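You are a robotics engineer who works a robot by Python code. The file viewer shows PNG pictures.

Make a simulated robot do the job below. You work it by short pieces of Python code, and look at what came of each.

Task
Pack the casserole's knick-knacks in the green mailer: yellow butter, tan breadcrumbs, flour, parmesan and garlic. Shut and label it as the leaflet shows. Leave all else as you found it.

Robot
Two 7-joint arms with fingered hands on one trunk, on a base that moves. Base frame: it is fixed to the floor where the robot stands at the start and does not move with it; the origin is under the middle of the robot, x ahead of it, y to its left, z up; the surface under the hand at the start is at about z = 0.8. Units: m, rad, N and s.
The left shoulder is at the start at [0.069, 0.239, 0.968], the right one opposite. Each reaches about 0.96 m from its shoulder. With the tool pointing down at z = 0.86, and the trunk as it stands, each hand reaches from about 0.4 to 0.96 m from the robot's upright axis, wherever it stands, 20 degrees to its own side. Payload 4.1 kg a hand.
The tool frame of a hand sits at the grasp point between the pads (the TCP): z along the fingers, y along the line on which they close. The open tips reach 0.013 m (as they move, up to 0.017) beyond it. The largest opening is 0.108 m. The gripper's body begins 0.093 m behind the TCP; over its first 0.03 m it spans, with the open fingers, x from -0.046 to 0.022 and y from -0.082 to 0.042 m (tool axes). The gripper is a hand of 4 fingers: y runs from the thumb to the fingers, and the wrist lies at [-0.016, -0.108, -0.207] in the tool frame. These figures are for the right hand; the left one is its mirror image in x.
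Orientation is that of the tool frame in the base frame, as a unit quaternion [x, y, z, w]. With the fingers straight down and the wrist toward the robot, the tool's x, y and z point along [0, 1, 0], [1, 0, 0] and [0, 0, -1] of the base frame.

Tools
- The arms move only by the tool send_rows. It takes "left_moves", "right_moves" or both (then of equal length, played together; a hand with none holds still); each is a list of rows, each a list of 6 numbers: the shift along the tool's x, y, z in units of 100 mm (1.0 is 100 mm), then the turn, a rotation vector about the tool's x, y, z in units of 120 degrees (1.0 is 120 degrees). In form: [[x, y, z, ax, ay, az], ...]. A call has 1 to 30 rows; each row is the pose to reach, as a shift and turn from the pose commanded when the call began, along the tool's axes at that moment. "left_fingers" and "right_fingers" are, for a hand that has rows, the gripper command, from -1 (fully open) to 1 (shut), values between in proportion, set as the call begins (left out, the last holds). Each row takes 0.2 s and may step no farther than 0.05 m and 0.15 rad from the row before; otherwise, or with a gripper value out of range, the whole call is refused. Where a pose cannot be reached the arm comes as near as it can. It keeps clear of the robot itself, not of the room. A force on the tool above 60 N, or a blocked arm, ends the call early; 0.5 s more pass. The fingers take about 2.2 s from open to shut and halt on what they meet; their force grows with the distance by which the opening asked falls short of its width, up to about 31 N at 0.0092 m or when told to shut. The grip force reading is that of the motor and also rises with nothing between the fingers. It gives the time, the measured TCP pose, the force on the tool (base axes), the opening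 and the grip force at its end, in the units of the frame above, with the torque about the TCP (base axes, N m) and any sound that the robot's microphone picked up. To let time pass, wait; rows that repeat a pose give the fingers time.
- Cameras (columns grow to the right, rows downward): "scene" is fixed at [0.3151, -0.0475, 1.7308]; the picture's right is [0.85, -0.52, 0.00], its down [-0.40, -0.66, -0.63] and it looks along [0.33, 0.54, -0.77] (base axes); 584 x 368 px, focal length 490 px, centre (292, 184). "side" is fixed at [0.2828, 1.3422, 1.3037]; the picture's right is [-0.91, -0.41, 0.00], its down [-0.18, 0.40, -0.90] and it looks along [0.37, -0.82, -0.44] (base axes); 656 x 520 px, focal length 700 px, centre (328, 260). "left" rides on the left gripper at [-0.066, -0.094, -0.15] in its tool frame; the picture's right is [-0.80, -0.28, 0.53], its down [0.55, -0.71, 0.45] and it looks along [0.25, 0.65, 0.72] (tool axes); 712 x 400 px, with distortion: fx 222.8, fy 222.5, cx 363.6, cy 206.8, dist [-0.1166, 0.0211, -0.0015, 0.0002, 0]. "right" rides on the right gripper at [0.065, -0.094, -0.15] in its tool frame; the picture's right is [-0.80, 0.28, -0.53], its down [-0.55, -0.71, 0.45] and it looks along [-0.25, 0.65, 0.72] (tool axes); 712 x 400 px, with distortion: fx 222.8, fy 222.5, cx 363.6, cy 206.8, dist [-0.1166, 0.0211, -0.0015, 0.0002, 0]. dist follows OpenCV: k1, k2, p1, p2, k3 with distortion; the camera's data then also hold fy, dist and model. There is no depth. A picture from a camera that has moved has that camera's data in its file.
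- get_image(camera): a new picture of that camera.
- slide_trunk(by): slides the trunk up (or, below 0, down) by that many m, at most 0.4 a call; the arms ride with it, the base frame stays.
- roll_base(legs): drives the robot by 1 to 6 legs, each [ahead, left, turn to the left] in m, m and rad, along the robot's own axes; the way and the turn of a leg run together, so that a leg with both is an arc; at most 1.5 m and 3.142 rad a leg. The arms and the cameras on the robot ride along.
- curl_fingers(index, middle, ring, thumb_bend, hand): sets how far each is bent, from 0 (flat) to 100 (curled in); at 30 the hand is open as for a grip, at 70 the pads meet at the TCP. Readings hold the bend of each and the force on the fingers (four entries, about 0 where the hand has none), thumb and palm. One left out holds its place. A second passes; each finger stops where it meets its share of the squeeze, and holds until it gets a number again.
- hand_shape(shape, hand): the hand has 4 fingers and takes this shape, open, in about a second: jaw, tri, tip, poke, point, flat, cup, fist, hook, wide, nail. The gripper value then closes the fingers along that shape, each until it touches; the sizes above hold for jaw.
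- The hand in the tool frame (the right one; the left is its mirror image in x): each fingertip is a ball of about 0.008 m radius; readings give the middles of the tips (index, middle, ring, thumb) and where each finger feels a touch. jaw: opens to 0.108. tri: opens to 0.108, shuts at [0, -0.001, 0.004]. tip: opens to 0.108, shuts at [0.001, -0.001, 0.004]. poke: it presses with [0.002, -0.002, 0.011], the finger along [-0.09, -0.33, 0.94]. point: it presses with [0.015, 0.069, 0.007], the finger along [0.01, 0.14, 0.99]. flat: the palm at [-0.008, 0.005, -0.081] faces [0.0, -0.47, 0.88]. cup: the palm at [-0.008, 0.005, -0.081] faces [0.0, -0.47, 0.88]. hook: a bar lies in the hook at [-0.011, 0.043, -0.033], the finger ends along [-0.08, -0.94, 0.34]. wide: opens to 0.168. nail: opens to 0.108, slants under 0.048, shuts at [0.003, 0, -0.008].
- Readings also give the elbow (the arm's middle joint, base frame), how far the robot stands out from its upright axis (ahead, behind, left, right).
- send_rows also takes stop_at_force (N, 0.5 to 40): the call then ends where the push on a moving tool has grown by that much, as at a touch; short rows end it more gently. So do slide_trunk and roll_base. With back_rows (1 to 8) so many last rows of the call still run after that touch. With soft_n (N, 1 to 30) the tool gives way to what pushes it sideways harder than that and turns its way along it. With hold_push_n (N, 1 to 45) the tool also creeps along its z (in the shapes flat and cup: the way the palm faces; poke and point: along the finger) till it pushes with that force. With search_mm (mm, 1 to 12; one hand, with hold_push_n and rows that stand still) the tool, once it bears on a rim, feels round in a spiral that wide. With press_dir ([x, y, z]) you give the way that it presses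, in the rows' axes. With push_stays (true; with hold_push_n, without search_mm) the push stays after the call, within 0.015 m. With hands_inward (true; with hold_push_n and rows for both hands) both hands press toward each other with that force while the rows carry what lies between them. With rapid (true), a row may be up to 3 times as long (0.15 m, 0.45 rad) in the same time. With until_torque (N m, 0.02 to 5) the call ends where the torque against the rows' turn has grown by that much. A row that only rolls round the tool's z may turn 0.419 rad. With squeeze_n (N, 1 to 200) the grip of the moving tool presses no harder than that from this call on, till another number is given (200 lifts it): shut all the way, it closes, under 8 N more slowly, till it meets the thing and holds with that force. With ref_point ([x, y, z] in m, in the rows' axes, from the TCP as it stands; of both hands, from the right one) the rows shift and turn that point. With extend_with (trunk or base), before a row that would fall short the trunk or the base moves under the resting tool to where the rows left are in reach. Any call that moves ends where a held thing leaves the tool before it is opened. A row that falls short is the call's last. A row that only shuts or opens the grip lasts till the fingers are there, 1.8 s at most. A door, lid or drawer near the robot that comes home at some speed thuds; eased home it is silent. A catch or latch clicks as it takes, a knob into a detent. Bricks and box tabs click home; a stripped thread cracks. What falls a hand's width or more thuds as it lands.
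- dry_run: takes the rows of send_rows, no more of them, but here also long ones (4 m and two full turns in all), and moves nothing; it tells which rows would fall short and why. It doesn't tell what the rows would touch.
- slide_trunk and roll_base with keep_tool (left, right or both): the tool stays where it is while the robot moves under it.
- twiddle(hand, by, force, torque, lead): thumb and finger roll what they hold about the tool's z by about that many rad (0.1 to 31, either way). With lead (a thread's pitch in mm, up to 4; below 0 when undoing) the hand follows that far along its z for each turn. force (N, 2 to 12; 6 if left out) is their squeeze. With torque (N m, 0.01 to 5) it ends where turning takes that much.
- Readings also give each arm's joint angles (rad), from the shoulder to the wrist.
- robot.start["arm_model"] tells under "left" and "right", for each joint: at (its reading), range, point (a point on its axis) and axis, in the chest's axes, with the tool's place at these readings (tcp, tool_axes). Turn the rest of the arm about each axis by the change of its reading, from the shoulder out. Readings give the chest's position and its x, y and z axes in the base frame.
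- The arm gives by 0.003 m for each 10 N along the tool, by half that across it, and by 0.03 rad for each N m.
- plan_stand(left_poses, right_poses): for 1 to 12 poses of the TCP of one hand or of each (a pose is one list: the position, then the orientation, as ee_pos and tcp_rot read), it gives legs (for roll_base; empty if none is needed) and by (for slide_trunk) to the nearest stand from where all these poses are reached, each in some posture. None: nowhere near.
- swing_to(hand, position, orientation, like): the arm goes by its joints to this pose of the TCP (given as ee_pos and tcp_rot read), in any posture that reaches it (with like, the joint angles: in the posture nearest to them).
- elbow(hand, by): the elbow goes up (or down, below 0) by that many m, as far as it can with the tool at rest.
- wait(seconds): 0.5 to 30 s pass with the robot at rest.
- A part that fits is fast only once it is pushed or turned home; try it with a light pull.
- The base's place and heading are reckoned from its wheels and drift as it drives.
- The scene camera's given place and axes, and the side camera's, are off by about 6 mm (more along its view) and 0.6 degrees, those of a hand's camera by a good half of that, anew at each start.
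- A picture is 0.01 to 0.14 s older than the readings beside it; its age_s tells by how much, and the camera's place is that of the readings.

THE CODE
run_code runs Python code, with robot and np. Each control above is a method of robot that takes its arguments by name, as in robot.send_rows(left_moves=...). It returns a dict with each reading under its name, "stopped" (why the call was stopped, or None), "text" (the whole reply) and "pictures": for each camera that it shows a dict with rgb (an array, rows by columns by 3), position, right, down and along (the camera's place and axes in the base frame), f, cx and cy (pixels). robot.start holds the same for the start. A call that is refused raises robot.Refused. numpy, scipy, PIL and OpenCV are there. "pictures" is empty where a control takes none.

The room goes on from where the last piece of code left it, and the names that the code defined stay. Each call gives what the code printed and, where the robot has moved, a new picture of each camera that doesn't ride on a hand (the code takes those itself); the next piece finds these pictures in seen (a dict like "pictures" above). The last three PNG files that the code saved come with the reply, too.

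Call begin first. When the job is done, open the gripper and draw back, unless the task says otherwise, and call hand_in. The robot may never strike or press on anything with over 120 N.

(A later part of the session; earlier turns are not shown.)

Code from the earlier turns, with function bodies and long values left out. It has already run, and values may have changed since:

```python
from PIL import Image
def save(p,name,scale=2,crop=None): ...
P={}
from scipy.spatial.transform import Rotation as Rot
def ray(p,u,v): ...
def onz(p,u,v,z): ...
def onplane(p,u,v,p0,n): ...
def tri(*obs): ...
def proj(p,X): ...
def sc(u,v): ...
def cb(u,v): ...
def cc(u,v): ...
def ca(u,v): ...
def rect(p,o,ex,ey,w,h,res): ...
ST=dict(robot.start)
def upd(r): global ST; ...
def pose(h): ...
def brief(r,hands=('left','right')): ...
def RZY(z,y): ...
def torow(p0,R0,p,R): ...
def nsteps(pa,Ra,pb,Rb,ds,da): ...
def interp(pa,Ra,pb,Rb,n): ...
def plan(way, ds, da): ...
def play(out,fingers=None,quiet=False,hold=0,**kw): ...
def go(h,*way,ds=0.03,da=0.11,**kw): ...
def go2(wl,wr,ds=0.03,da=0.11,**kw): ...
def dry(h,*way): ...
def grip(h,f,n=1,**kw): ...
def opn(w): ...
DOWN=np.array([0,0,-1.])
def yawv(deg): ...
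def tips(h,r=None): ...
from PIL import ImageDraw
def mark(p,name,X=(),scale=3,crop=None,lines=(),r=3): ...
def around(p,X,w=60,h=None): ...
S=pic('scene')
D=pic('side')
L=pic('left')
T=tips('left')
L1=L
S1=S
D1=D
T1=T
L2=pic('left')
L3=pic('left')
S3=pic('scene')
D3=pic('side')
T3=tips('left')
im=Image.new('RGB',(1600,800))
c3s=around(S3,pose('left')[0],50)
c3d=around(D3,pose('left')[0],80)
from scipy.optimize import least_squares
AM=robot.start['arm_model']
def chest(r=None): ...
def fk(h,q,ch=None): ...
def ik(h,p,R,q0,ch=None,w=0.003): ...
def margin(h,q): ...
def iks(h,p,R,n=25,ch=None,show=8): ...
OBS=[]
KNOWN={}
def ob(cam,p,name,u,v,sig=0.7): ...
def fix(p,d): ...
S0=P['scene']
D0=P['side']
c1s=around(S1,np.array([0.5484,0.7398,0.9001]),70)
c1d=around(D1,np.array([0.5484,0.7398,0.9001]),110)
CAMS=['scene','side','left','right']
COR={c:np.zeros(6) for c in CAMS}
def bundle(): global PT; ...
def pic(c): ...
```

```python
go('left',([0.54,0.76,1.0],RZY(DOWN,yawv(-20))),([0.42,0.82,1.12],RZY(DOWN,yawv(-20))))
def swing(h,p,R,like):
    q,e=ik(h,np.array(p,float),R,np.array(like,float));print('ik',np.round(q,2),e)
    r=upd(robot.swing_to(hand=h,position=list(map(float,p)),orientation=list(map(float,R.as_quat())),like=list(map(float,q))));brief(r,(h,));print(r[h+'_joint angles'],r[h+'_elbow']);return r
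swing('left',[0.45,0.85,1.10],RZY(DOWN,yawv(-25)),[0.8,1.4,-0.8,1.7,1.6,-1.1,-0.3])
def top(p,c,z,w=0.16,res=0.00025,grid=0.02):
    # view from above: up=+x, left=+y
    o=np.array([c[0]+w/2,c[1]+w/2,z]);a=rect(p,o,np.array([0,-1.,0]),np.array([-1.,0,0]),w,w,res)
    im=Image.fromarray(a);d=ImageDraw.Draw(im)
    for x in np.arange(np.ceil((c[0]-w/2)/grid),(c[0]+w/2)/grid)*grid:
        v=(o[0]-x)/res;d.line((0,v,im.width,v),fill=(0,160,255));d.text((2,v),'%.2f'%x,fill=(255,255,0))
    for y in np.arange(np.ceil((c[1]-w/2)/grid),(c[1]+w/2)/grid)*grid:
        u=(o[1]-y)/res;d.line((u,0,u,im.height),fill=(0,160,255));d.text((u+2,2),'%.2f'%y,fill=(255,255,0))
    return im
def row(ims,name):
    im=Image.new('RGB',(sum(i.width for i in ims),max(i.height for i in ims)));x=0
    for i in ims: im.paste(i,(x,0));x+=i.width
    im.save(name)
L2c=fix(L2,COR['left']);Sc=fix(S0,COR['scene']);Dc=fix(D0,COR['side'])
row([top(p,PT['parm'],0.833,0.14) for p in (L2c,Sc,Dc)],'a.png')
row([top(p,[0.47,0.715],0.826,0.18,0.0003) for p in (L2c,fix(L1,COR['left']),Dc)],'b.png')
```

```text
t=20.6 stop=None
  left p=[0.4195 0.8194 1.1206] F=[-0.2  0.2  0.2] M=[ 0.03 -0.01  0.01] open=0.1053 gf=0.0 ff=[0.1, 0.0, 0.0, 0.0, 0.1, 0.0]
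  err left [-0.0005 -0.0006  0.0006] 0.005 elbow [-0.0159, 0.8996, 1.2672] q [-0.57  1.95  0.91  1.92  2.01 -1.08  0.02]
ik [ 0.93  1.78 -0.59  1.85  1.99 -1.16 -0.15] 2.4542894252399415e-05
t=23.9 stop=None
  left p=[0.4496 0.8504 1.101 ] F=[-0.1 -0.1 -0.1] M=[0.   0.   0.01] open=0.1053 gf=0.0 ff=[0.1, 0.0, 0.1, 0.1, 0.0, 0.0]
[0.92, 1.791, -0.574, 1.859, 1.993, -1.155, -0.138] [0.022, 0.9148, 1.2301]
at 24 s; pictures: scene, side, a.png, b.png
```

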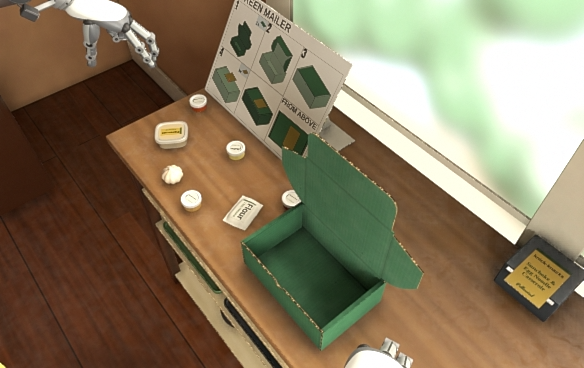

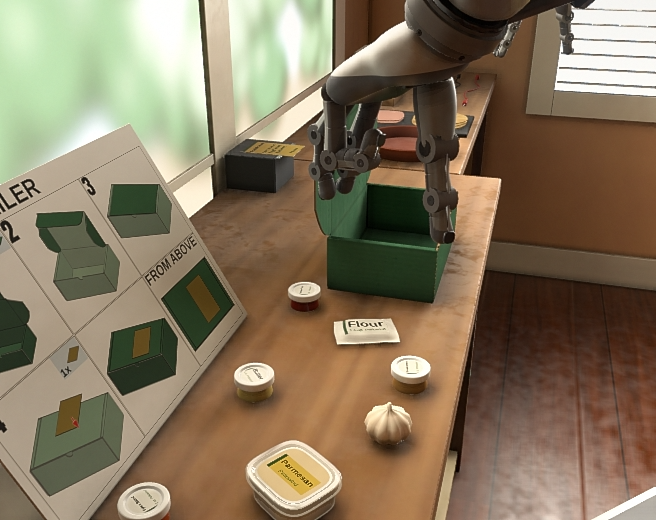

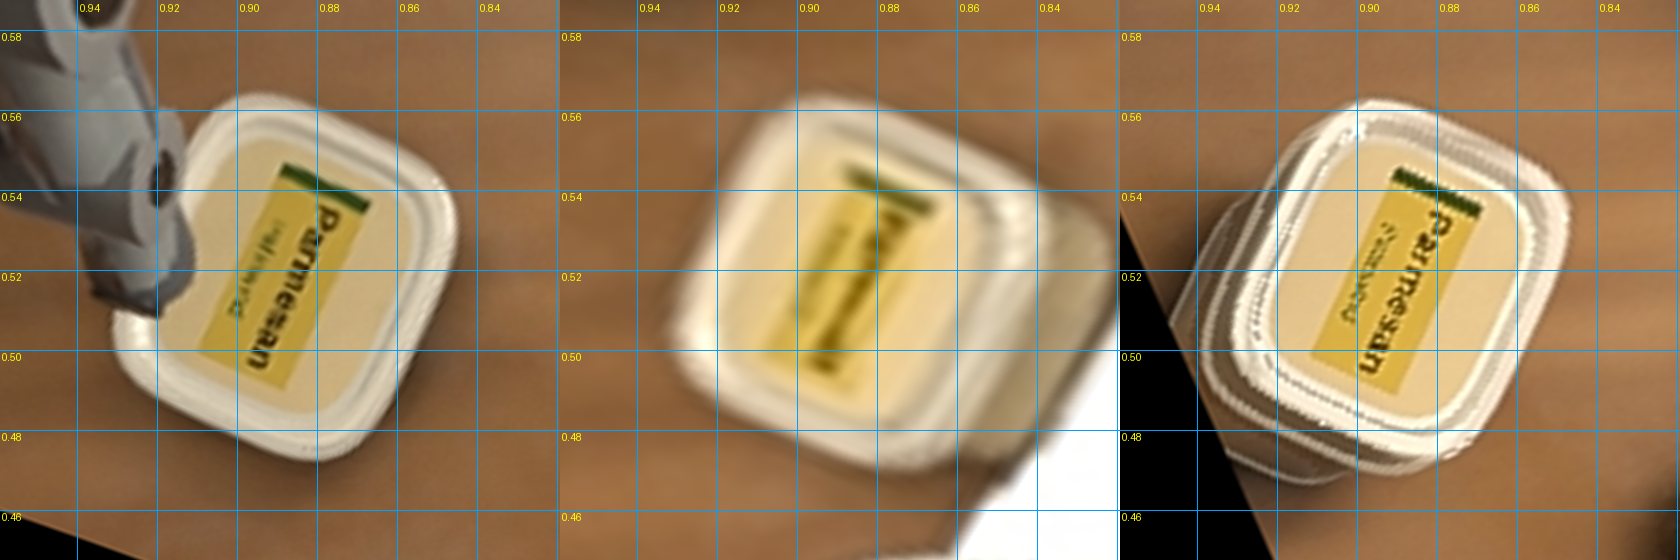

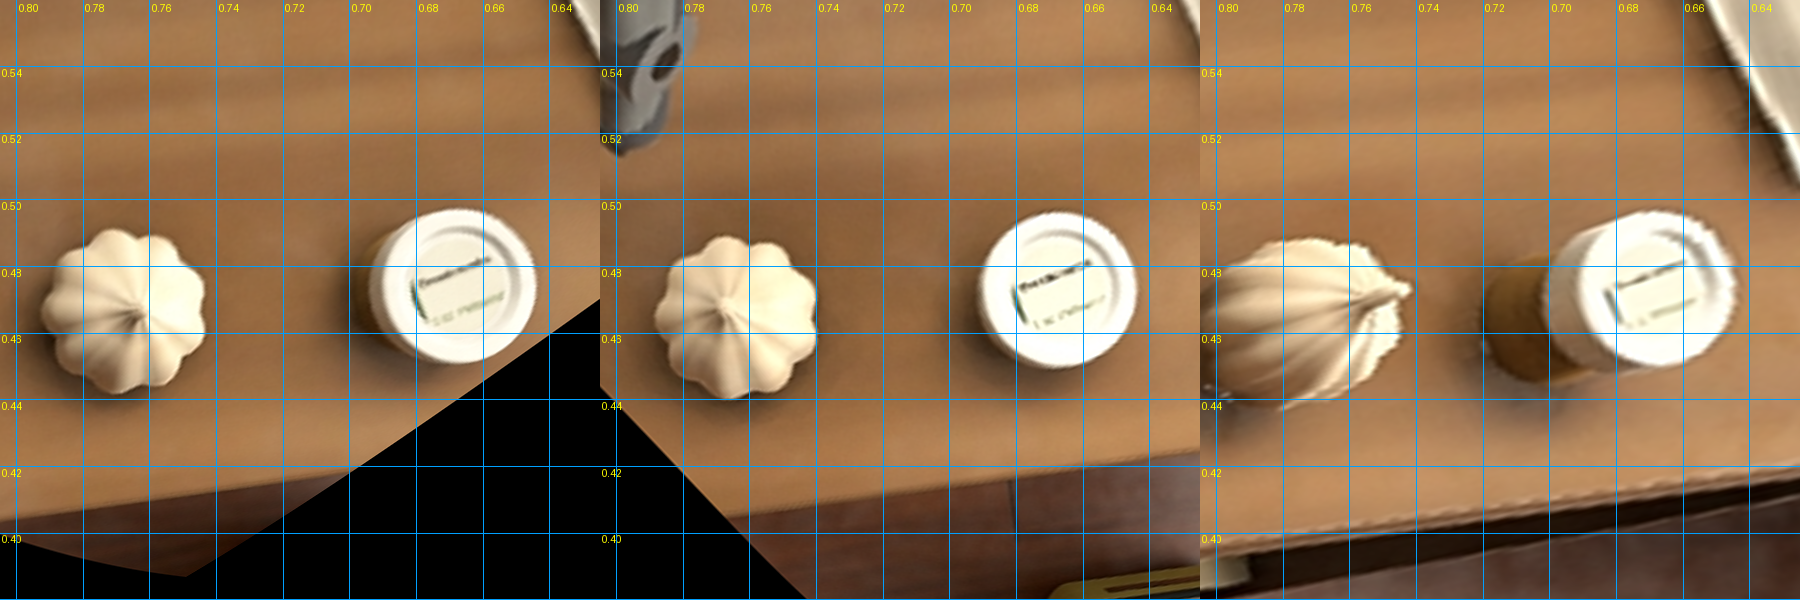

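```python
BC=np.array([0.5995,0.354,0.0]);BY=7.8
def bx(a,b,z): return BC+a*yawv(BY)+b*yawv(BY+90)+np.array([0,0,z])
def inbx(X): X=np.array(X);return np.array([(X-BC)@yawv(BY),(X-BC)@yawv(BY+90),X[2]])
def Rg(yaw,tilt=0): return RZY(DOWN,yawv(yaw))*Rot.from_rotvec([0,np.radians(tilt),0])
def views(h,X=None,name='a.png',ws=50,wd=80):
    global S,D,H
    S=pic('scene');D=pic('side');H=pic(h);T=tips(h);X=pose(h)[0] if X is None else X
    row([mark(S,None,T,400/ws*0.75,around(S,X,ws)),mark(D,None,T,400/wd*0.75,around(D,X,wd)),mark(H,None,T,2.4,(270,130,520,380))],name)
def settle(h,p,R,tol=0.0012,**kw):
    for i in range(3):
        if np.linalg.norm(pose(h)[0]-p)<tol: break
        go(h,(p,R),quiet=True,hold=1,**kw)
R=Rg(-55,20);c=PT['butter'].copy();c[2]=0.820
go('left',(c+[-0.03,0,0.13],R),(c+[0,0,0.05],R),fingers=opn(0.075))
go('left',(c,R),ds=0.012,stop_at_force=5)
print(tips('left'));views('left')
```

```text
t=26.6 stop=None
  left p=[0.6358 0.7553 0.8674] F=[ 0.6 -1.1 -0.1] M=[ 0.02  0.01 -0.02] open=0.0762 gf=0.2 ff=[0.0, 0.0, 0.0, 0.1, 0.0, 0.0]
  err left [ 0.0004 -0.0011 -0.0026] 0.006 elbow [0.1887, 0.8804, 1.0552] q [ 0.86  1.16 -0.78  1.67  1.44 -0.92 -0.6 ]
t=28.8 stop=None
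  left p=[0.6349 0.7571 0.8213] F=[ 0.2  0.2 -0.2] M=[0.01 0.   0.02] open=0.0762 gf=0.1 ff=[0.0, 0.0, 0.1, 0.0, 0.1, 0.1]
  err left [-0.0005  0.0007  0.0013] 0.005 elbow [0.1856, 0.8786, 1.0364] q [ 0.81  1.13 -0.82  1.65  1.39 -0.84 -0.62]
[[0.6548 0.7166 0.8126]
 [0.6692 0.7264 0.8209]
 [0.6341 0.7664 0.8865]
 [0.6143 0.7975 0.82  ]]
at 29 s; pictures: scene, side, a.png
```

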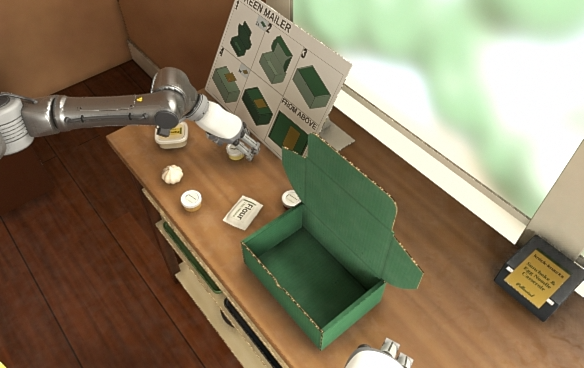

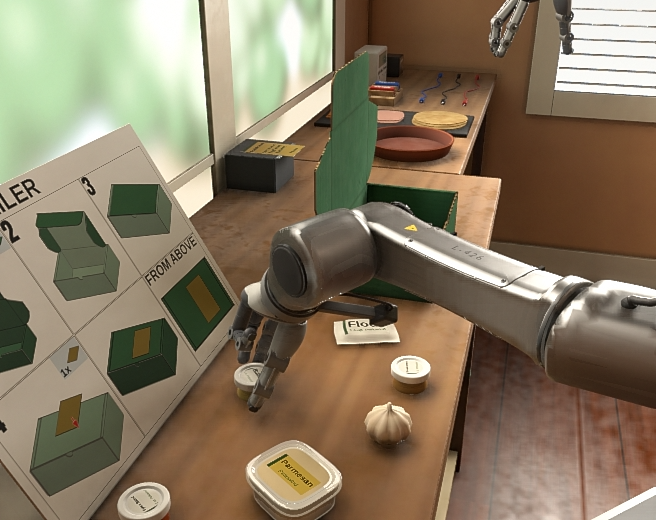

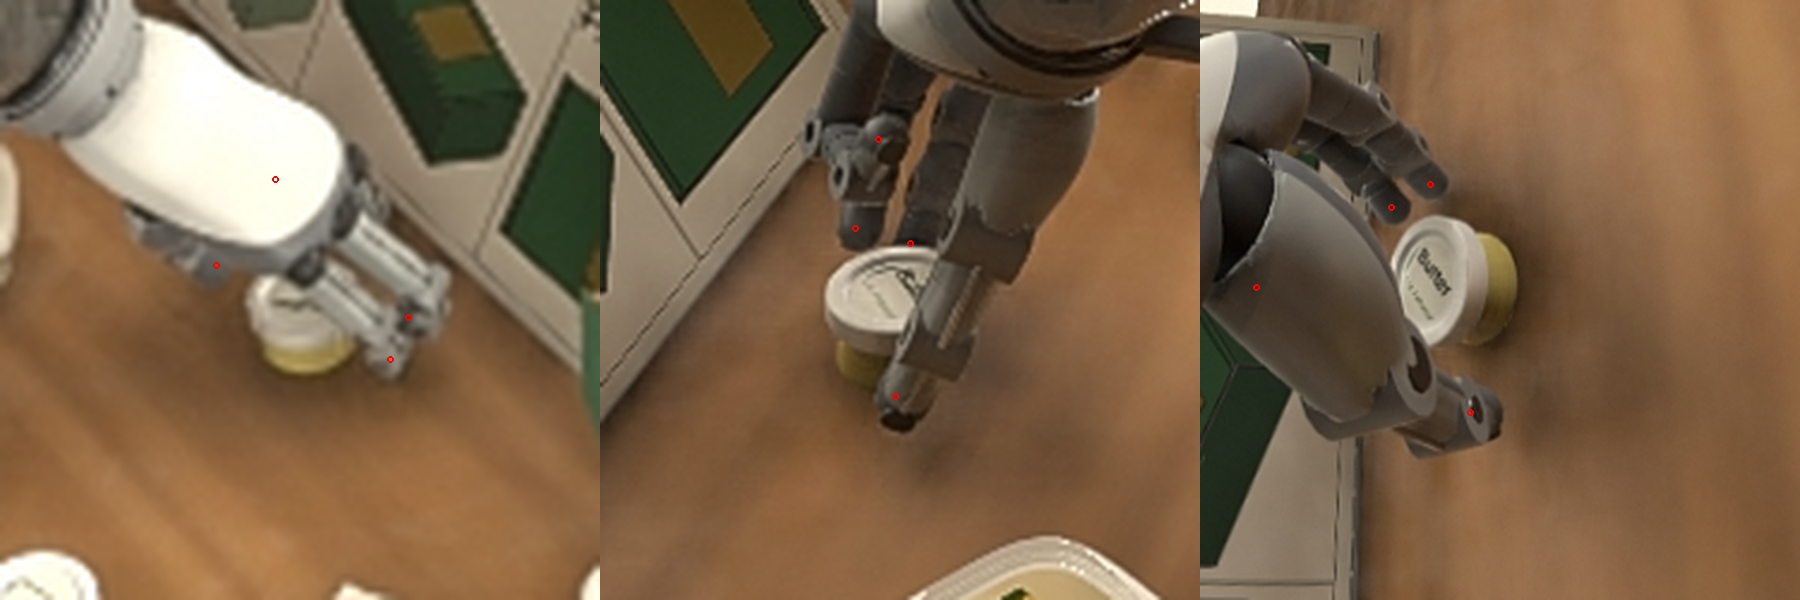

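```python
go('left',(c-0.002*yawv(35)+[0,0,-0.001],R),quiet=True)
r=grip('left',1,8,squeeze_n=7);print(r['left_fingertips'])
go('left',(pose('left')[0]+[0,0,0.04],R),ds=0.01)
views('left')
```

```text
t=33.0 stop=None
  left p=[0.6337 0.7554 0.8188] F=[0.3 0.7 0.7] M=[ 0.05 -0.01 -0.02] open=0.0375 gf=7.3 ff=[3.8, 2.8, 0.0, 0.0, 6.8, 0.0]
[[-0.0092, 0.0216, 0.0047], [0.0089, 0.028, 0.0041], [0.0271, -0.0054, -0.0705], [0.0029, -0.0319, 0.0034]]
t=34.3 stop=None
  left p=[0.6341 0.7542 0.8602] F=[ 0.7 -0.4 -0.8] M=[ 0.   -0.01 -0.01] open=0.0382 gf=6.5 ff=[3.9, 2.9, 0.0, 0.0, 6.8, 0.0]
  err left [ 0.0004 -0.0012  0.0014] 0.006 elbow [0.1842, 0.8793, 1.0542] q [ 0.85  1.16 -0.79  1.67  1.43 -0.9  -0.6 ]
at 34 s; pictures: scene, side, a.png
```

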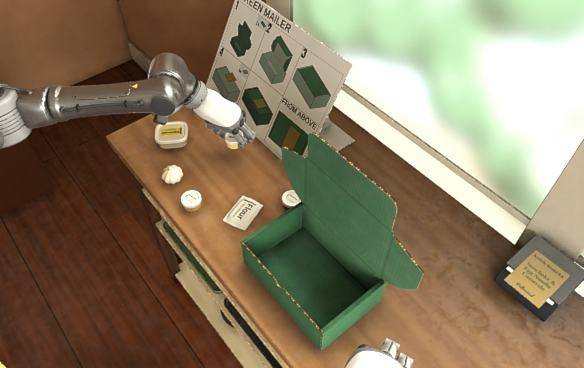

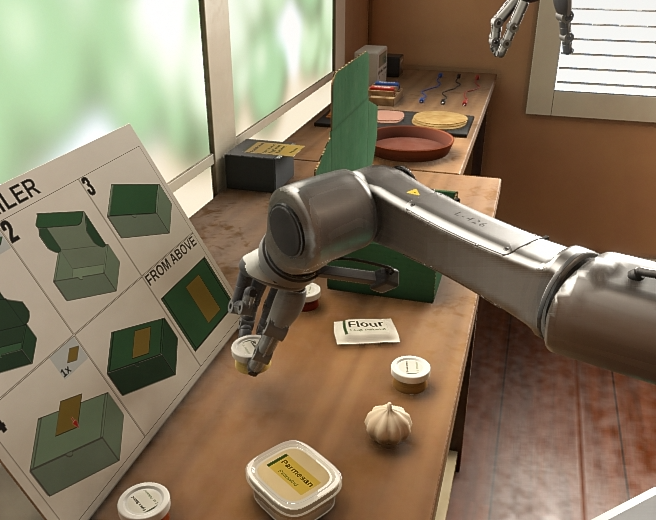

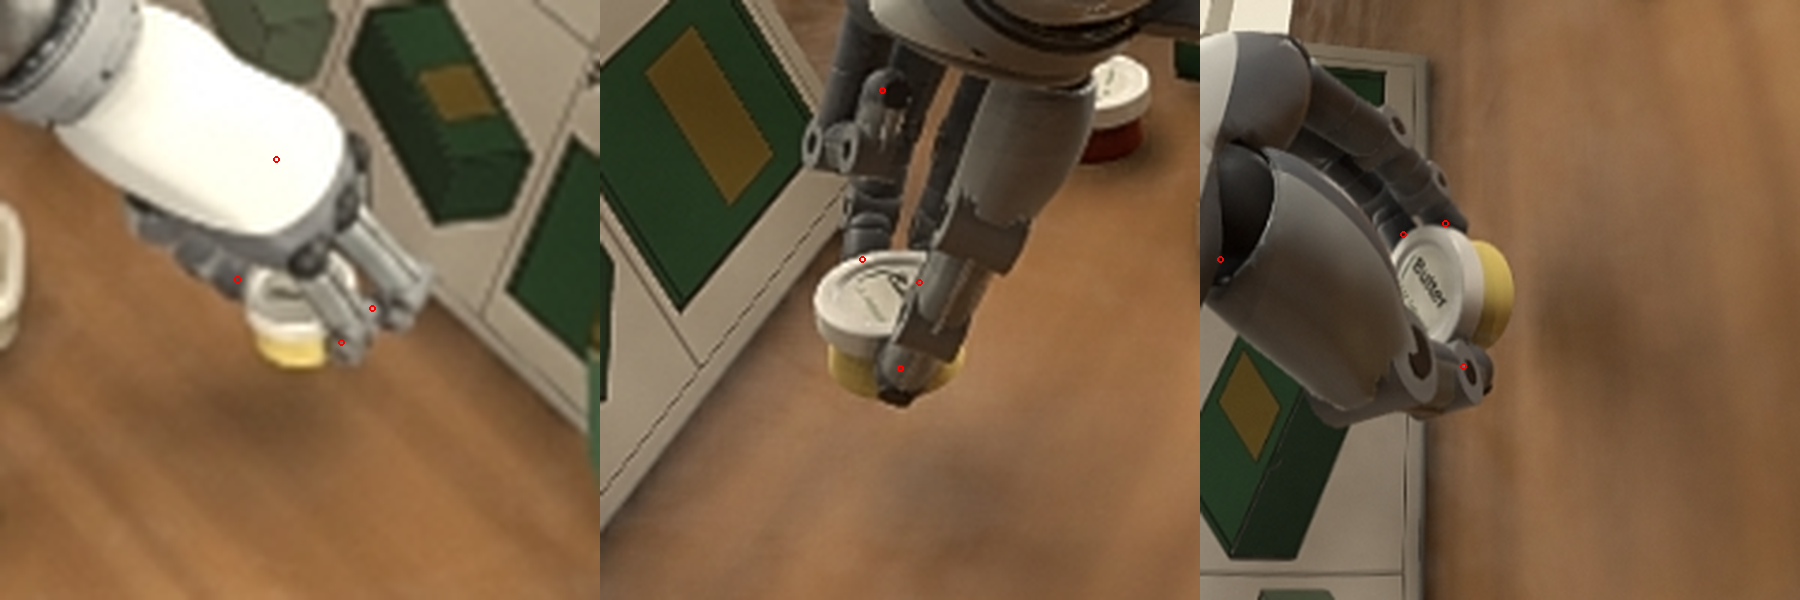

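```python
Rb=Rg(BY-90,20)
go('left',(np.array([0.61,0.72,0.95]),R),(bx(-0.005,0.2,0.95),Rg(-70,20)),(bx(0.0,0.045,0.95),Rb),(bx(0.03,0.045,0.90),Rb),ds=0.025)
go('left',(bx(0.040,0.047,0.845),Rb),ds=0.012,stop_at_force=3)
print(inbx(pose('left')[0]));views('left',ws=70,wd=110)
```

```text
t=39.0 stop=None
  left p=[0.6213 0.4029 0.8985] F=[-0.6  0.1  0.4] M=[-0.01 -0.01  0.  ] open=0.0396 gf=5.1 ff=[2.6, 2.4, 0.1, 0.0, 5.2, 0.0]
  err left [-0.0018  0.0002 -0.0015] 0.003 elbow [0.3256, 0.757, 1.0421] q [ 1.14  0.73 -0.98  1.86  1.27 -1.03 -0.4 ]
t=41.8 stop=None
  left p=[0.6335 0.4049 0.8464] F=[-0.9  0.6 -0.5] M=[ 0.05 -0.01  0.  ] open=0.0386 gf=4.9 ff=[2.3, 2.5, 0.1, 0.0, 4.8, 0.0]
  err left [ 0.0007 -0.0011  0.0014] 0.005 elbow [0.318, 0.7509, 1.0139] q [ 1.08  0.7  -1.02  1.78  1.23 -0.97 -0.47]
[0.0406 0.0458 0.8464]
at 42 s; pictures: scene, side, a.png
```

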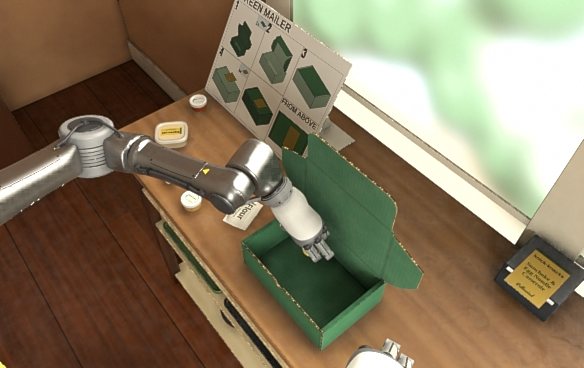

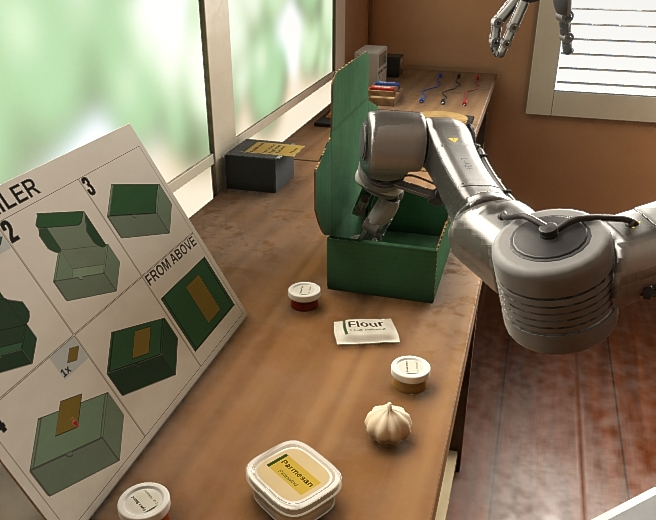

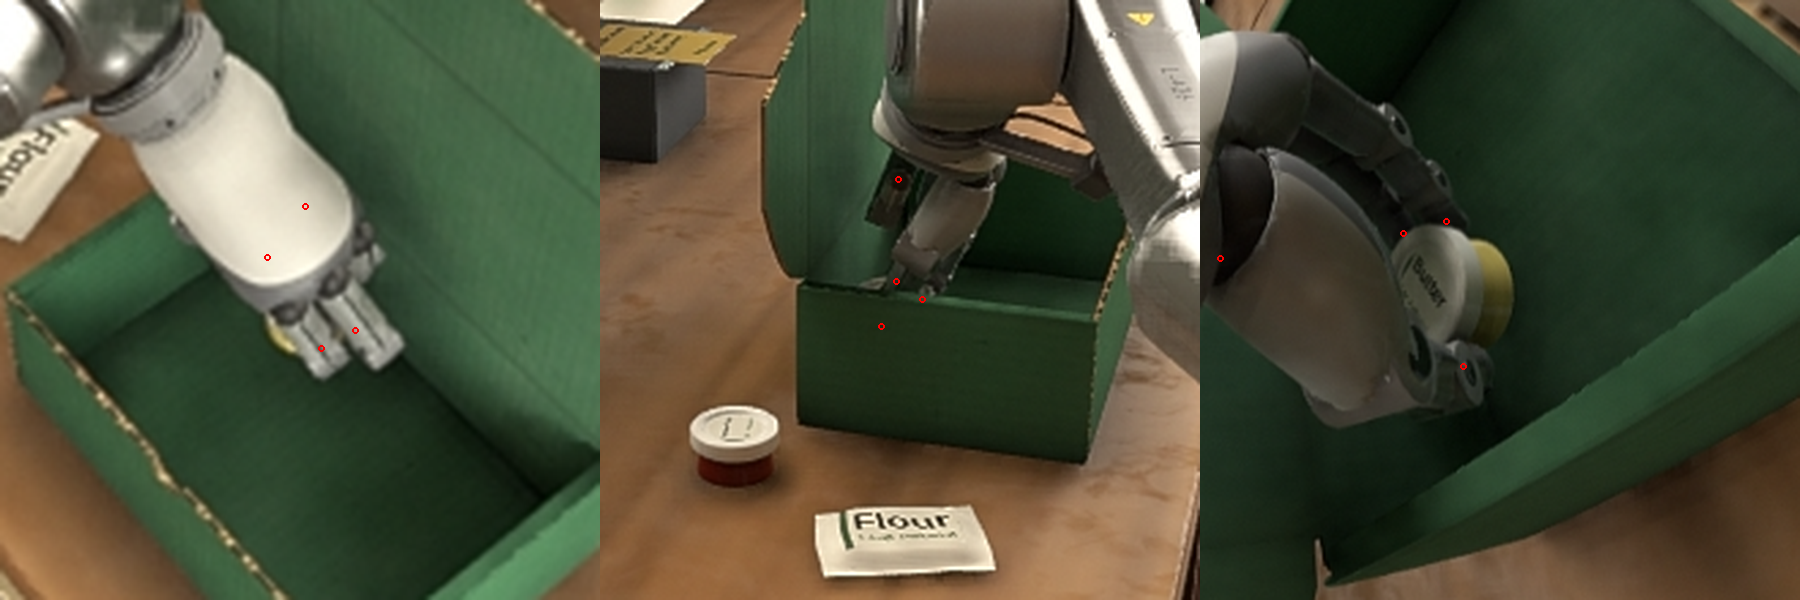

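```python
go('left',(bx(0.041,0.046,0.8195),Rb),ds=0.005,stop_at_force=2.5)
r=grip('left',opn(0.06),4);print(r['left_fingertips'])
p=pose('left')[0]
go('left',(p+[0,0,0.04]-0.006*yawv(BY),Rb),ds=0.01,quiet=True)
go('left',(bx(0.0,0.045,0.95),Rb),ds=0.025)
views('left',bx(0,0,0.85),ws=80,wd=110)
```

```text
t=43.9 stop=stopped in row 6 (left hand): the force on the tool changed by as much as was asked; the commanded pose now lies on the row's line, as far along as the tool got
  left p=[0.6342 0.4067 0.8219] F=[ 1.6 -0.7  0.5] M=[ 0.03 -0.04  0.  ] open=0.0381 gf=5.6 ff=[2.8, 2.7, 0.0, 0.0, 4.7, 0.1]
  err left [0.0003 0.0016 0.0024] 0.004 elbow [0.3156, 0.7483, 0.9973] q [ 1.04  0.68 -1.03  1.76  1.19 -0.95 -0.47]
t=45.9 stop=None
  left p=[0.6341 0.4068 0.8217] F=[ 0.9 -0.2  0.3] M=[-0.02 -0.02  0.  ] open=0.0601 gf=0.0 ff=[0.1, 0.0, 0.1, 0.0, 0.0, 0.0]
[[-0.0089, 0.038, 0.005], [0.0079, 0.0373, 0.0047], [0.0277, -0.0073, -0.0595], [0.004, -0.0385, 0.0036]]
t=48.7 stop=None
  left p=[0.5952 0.3995 0.9521] F=[0.2 0.6 0.4] M=[-0.01  0.    0.01] open=0.0601 gf=0.1 ff=[0.1, 0.1, 0.1, 0.0, 0.1, 0.0]
  err left [0.0018 0.0009 0.0021] 0.003 elbow [0.3267, 0.7654, 1.0657] q [ 1.18  0.78 -0.92  1.96  1.31 -1.11 -0.31]
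at 49 s; pictures: scene, side, a.png
```

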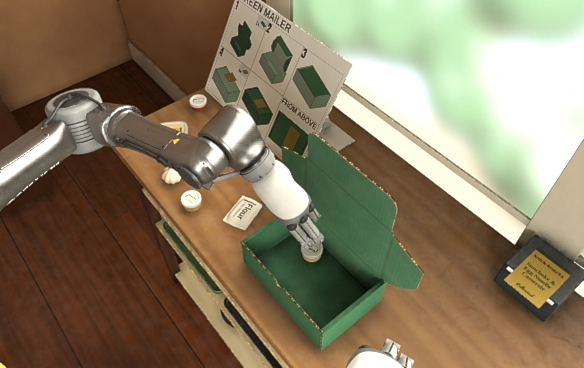

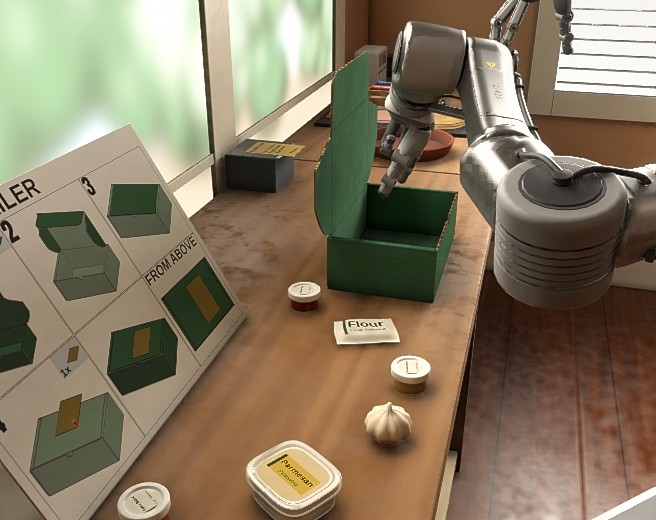

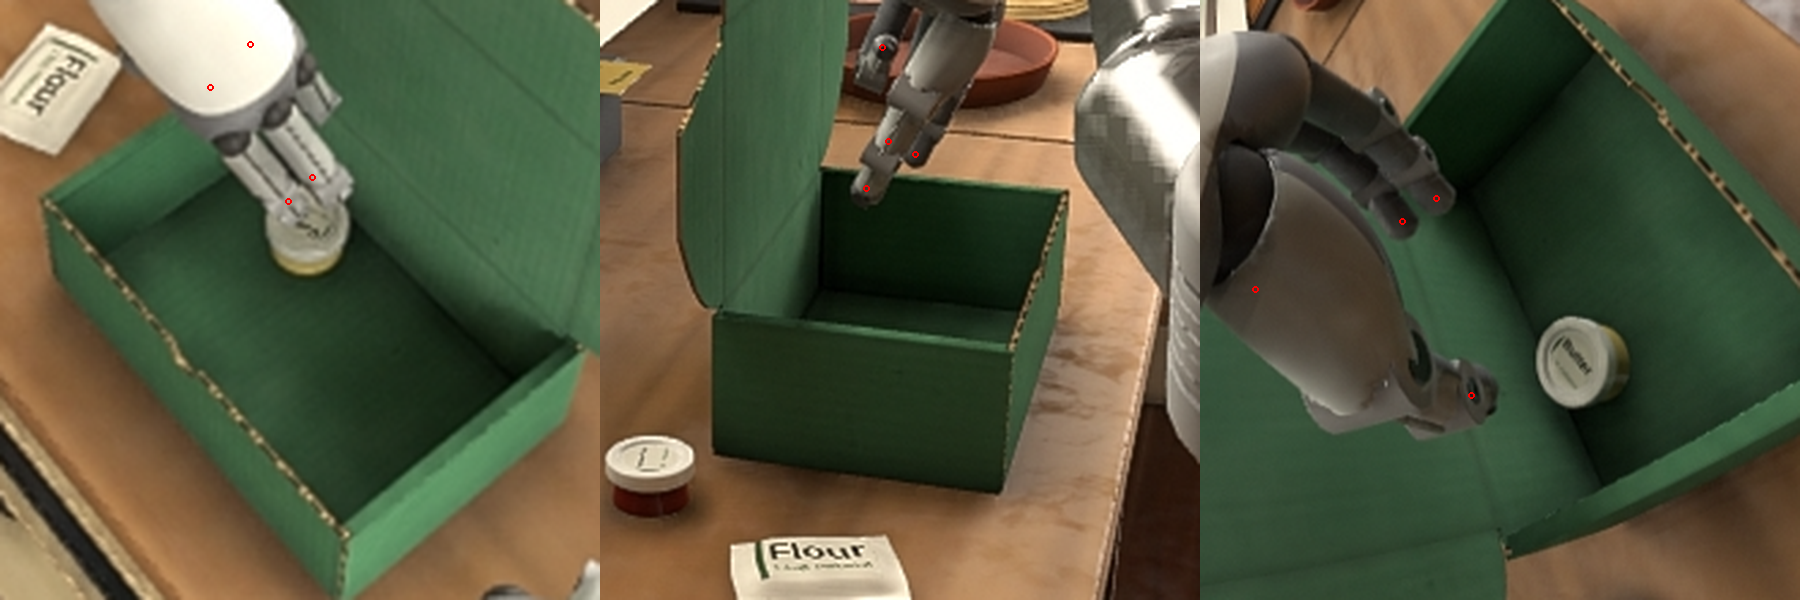

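```python
print(inbx(onz(H,270+(1572-1200)/2.4,130+362/2.4,0.828)))
R=Rg(-35,10);c=PT['crumbs'].copy();c[2]=0.8185
go('left',(bx(-0.03,0.2,0.95),Rg(-60,15)),(c+[0,0,0.10],R),(c+[0,0,0.045],R),fingers=opn(0.072))
go('left',(c,R),ds=0.012,stop_at_force=5);settle('left',c,R)
r=grip('left',1,8,squeeze_n=7);print(r['left_fingertips'])
go('left',(pose('left')[0]+[0,0,0.04],R),ds=0.01)
views('left')
```

```text
[0.0451 0.0482 0.828 ]
t=51.8 stop=None
  left p=[0.4705 0.6662 0.8664] F=[ 0.6  0.1 -0.2] M=[ 0.   -0.01  0.01] open=0.0744 gf=0.1 ff=[0.1, 0.0, 0.0, 0.0, 0.1, 0.0]
  err left [-0.0028 -0.0007  0.0029] 0.006 elbow [0.0978, 0.9184, 1.0683] q [ 0.61  1.38 -0.75  2.33  0.98 -0.97  0.39]
t=54.2 stop=None
  left p=[0.4737 0.6667 0.8168] F=[-0.8 -0.6 -0.6] M=[ 0.02 -0.01 -0.02] open=0.0744 gf=0.0 ff=[0.0, 0.1, 0.0, 0.1, 0.0, 0.0]
  err left [ 0.0004 -0.0002 -0.0017] 0.004 elbow [0.0947, 0.9106, 1.0346] q [ 0.54  1.31 -0.79  2.28  0.86 -0.93  0.37]
t=58.1 stop=None
  left p=[0.4736 0.6672 0.8177] F=[-0.1 -1.   0.3] M=[ 0.    0.   -0.01] open=0.0376 gf=6.9 ff=[5.2, 1.2, 0.0, 0.0, 5.9, 0.0]
[[-0.0102, 0.0221, 0.004], [0.0098, 0.0229, 0.0042], [0.0264, -0.0061, -0.0697], [0.0028, -0.031, 0.002]]
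t=59.4 stop=None
  left p=[0.4738 0.6675 0.8578] F=[-1.   0.6 -0.3] M=[-0.02  0.   -0.02] open=0.0363 gf=6.6 ff=[5.2, 1.4, 0.0, 0.0, 5.8, 0.0]
  err left [0.0002 0.0003 0.0001] 0.004 elbow [0.0956, 0.918, 1.063] q [ 0.6   1.37 -0.76  2.32  0.97 -0.96  0.37]
at 59 s; pictures: scene, side, a.png
```

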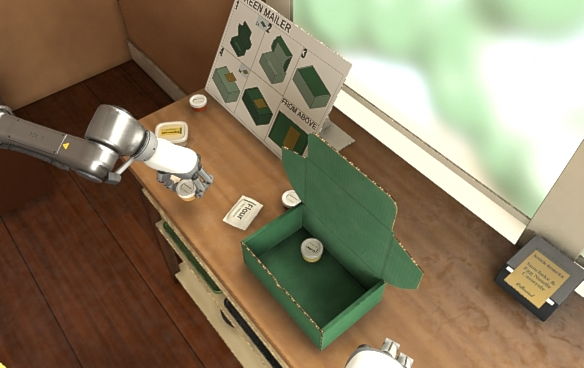

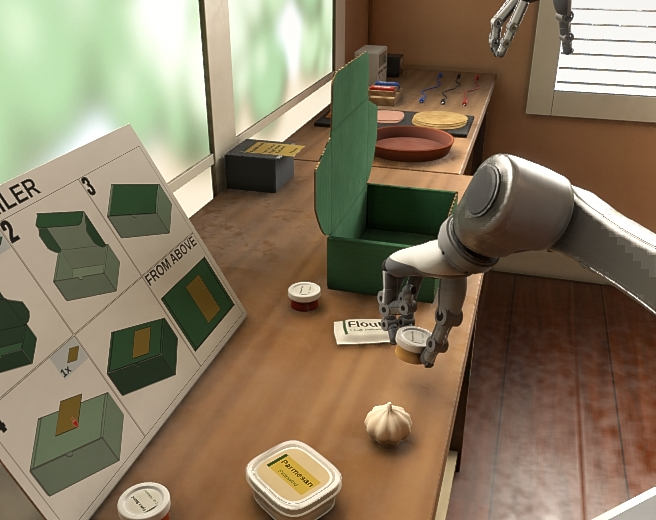

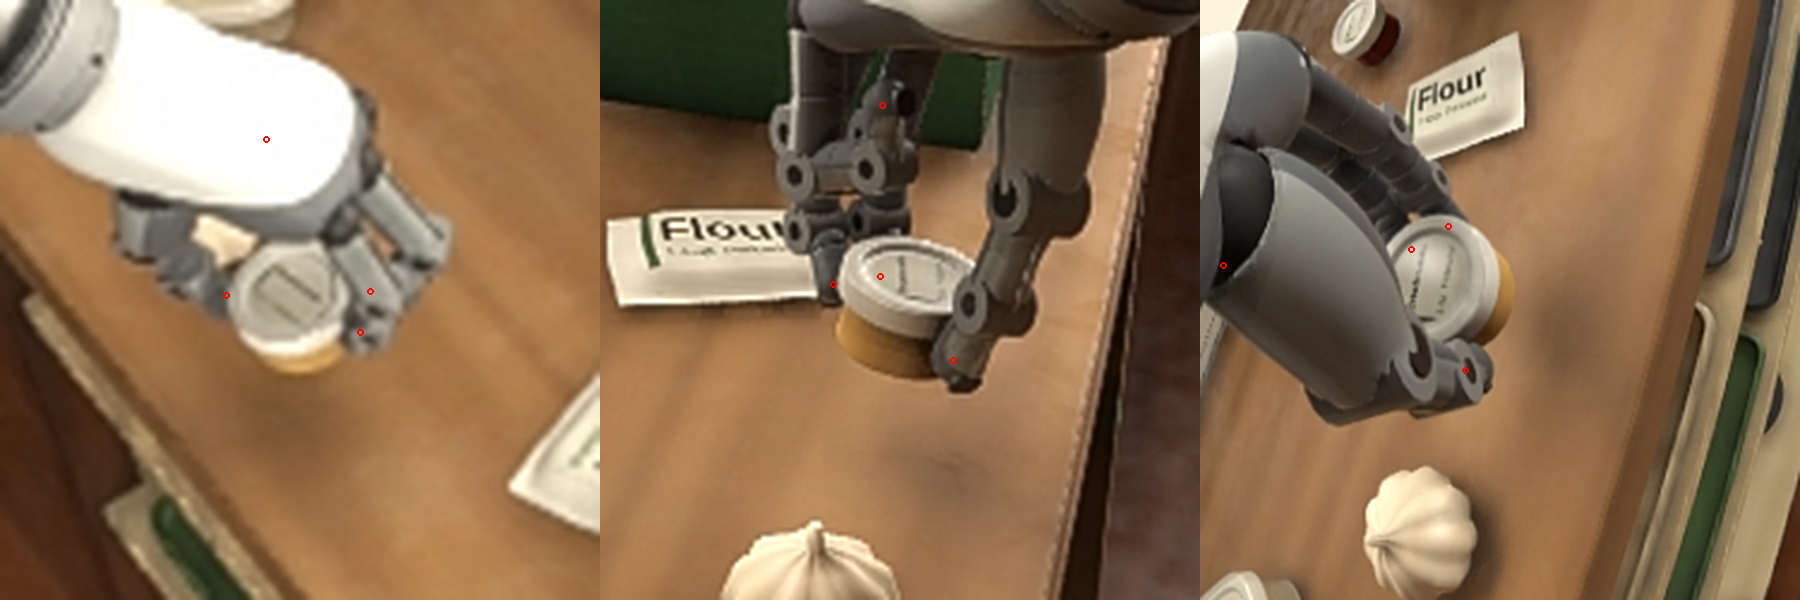

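```python
Rb=Rg(BY-90,10)
go('left',(np.array([0.48,0.66,0.95]),R),(bx(-0.02,0.18,0.95),Rg(-70,10)),(bx(-0.007,0.046,0.95),Rb),(bx(-0.007,0.046,0.87),Rb),ds=0.025)
if ST['left_opening']>0.03:
    go('left',(bx(-0.006,0.046,0.840),Rb),ds=0.01,quiet=True)
    go('left',(bx(-0.006,0.046,0.818),Rb),ds=0.005,stop_at_force=2.5)
views('left')
```

```text
t=64.9 stop=None
  left p=[0.5859 0.3974 0.8695] F=[ 0.  -0.2 -0.4] M=[0.   0.   0.03] open=0.0366 gf=6.7 ff=[5.2, 1.7, 0.1, 0.0, 5.5, 0.0]
  err left [-0.0004 -0.0012 -0.0005] 0.007 elbow [0.3204, 0.7561, 1.022] q [ 1.1   0.72 -0.96  1.86  1.4  -1.1  -0.37]
t=67.5 stop=None
  left p=[0.5866 0.3981 0.8183] F=[0.9 0.4 2.4] M=[-0.04  0.02  0.01] open=0.0350 gf=5.0 ff=[6.6, 1.6, 0.0, 0.1, 5.8, 0.0]
  err left [-0.0007 -0.0007  0.0003] 0.008 elbow [0.3131, 0.7524, 0.9962] q [ 1.03  0.69 -1.    1.82  1.33 -1.05 -0.42]
at 68 s; pictures: scene, side, a.png
```

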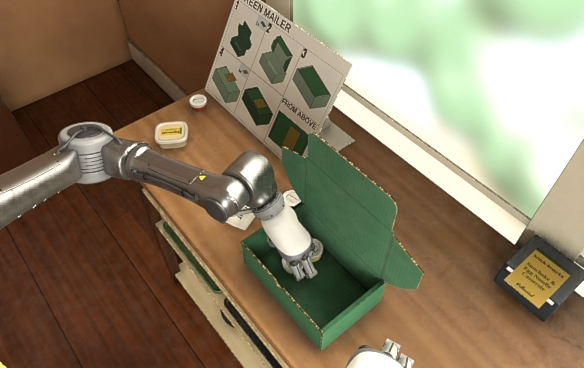

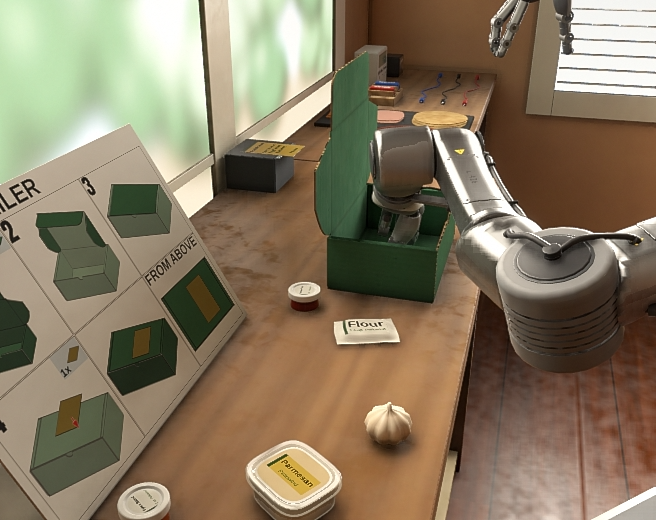

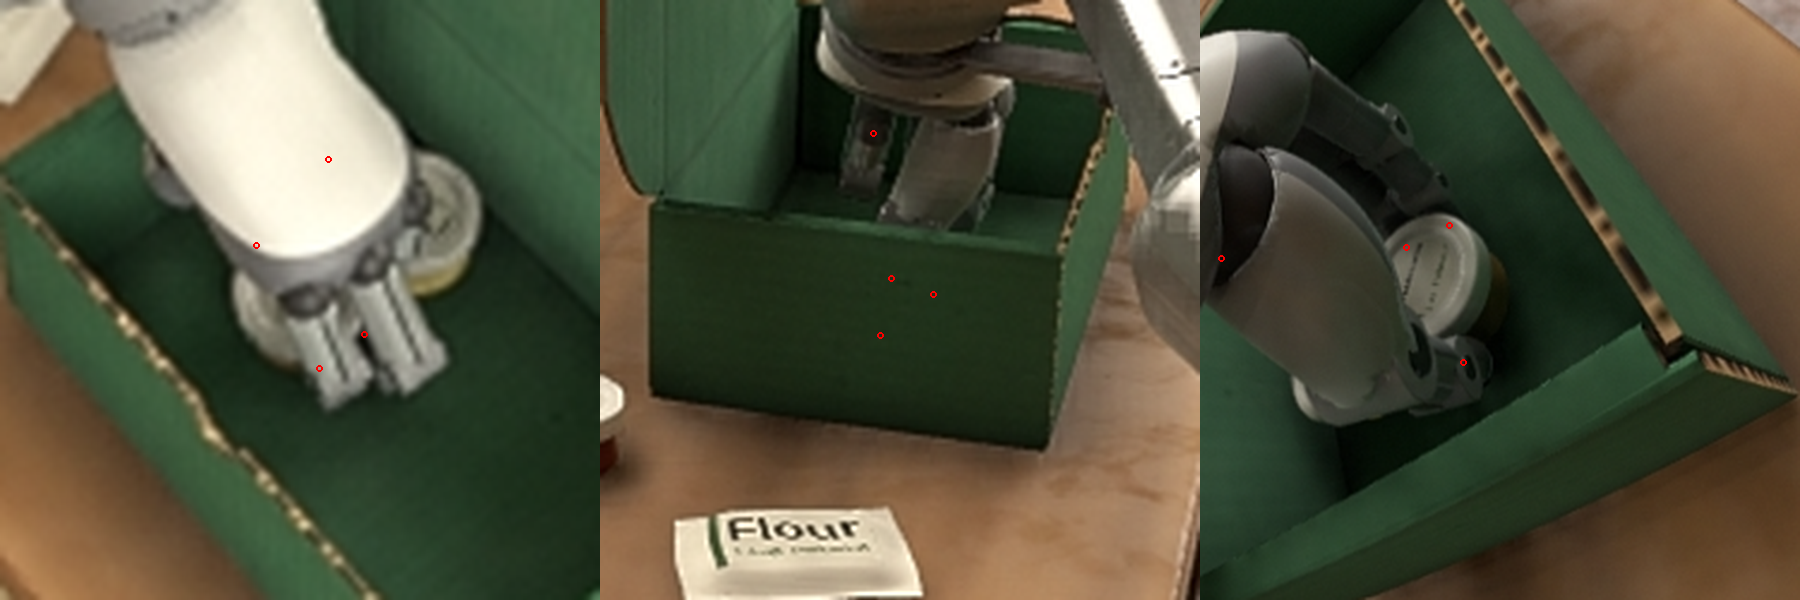

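```python
r=grip('left',opn(0.058),4)
p=pose('left')[0]
go('left',(p+[0,0,0.04],Rb),ds=0.01,quiet=True)
go('left',(bx(-0.01,0.045,0.95),Rb),ds=0.025)
H=pic('left');save(H,'b.png',2)
R=Rg(-61.5,0);c=np.mean([PT[k] for k in ('flA','flB','flC','flD')],0);c[2]=0.83;print(c)
go('left',(c+[0,0,0.12],R),(c+[0,0,0.0],R),fingers=opn(0.078),ds=0.025)
go('left',(c+[0,0,-0.022],R),ds=0.004,stop_at_force=3)
print(tips('left'));views('left')
```

```text
t=69.5 stop=None
  left p=[0.5865 0.398  0.8183] F=[ 0.1 -0.5  0.8] M=[-0.07  0.03  0.02] open=0.0587 gf=0.1 ff=[0.6, 0.0, 0.0, 0.0, 0.1, 0.0]
t=72.0 stop=None
  left p=[0.582  0.3968 0.9502] F=[-0.8 -0.3 -0.6] M=[-0.02 -0.01  0.01] open=0.0588 gf=0.1 ff=[0.0, 0.0, 0.1, 0.1, 0.0, 0.1]
  err left [-0.0015 -0.0004  0.0002] 0.009 elbow [0.3322, 0.7562, 1.0707] q [ 1.21  0.75 -0.9   1.88  1.5  -1.19 -0.32]
[0.5641 0.582  0.83  ]
t=75.1 stop=None
  left p=[0.5669 0.5814 0.828 ] F=[ 0.1 -0.8 -0.3] M=[0.03 0.03 0.03] open=0.0794 gf=0.1 ff=[0.0, 0.0, 0.1, 0.0, 0.0, 0.0]
  err left [ 0.0028 -0.0006 -0.002 ] 0.007 elbow [0.2226, 0.8529, 1.0232] q [ 0.88  1.02 -0.84  1.86  1.52 -1.05 -0.33]
t=76.9 stop=stopped in row 6 (left hand): the force on the tool changed by as much as was asked; the commanded pose now lies on the row's line, as far along as the tool got
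  left p=[0.5647 0.5839 0.8137] F=[0.  0.3 0.1] M=[-0.02  0.01 -0.02] open=0.0797 gf=0.1 ff=[0.1, 0.1, 0.0, 0.0, 0.1, 0.1]
  err left [0.0006 0.0019 0.0057] 0.005 elbow [0.222, 0.8529, 1.0159] q [ 0.87  1.01 -0.85  1.84  1.51 -1.04 -0.35]
[[0.5787 0.5382 0.8085]
 [0.5957 0.5465 0.8096]
 [0.5844 0.6036 0.8733]
 [0.5467 0.6282 0.8108]]
at 77 s; pictures: scene, side, b.png, a.png
```

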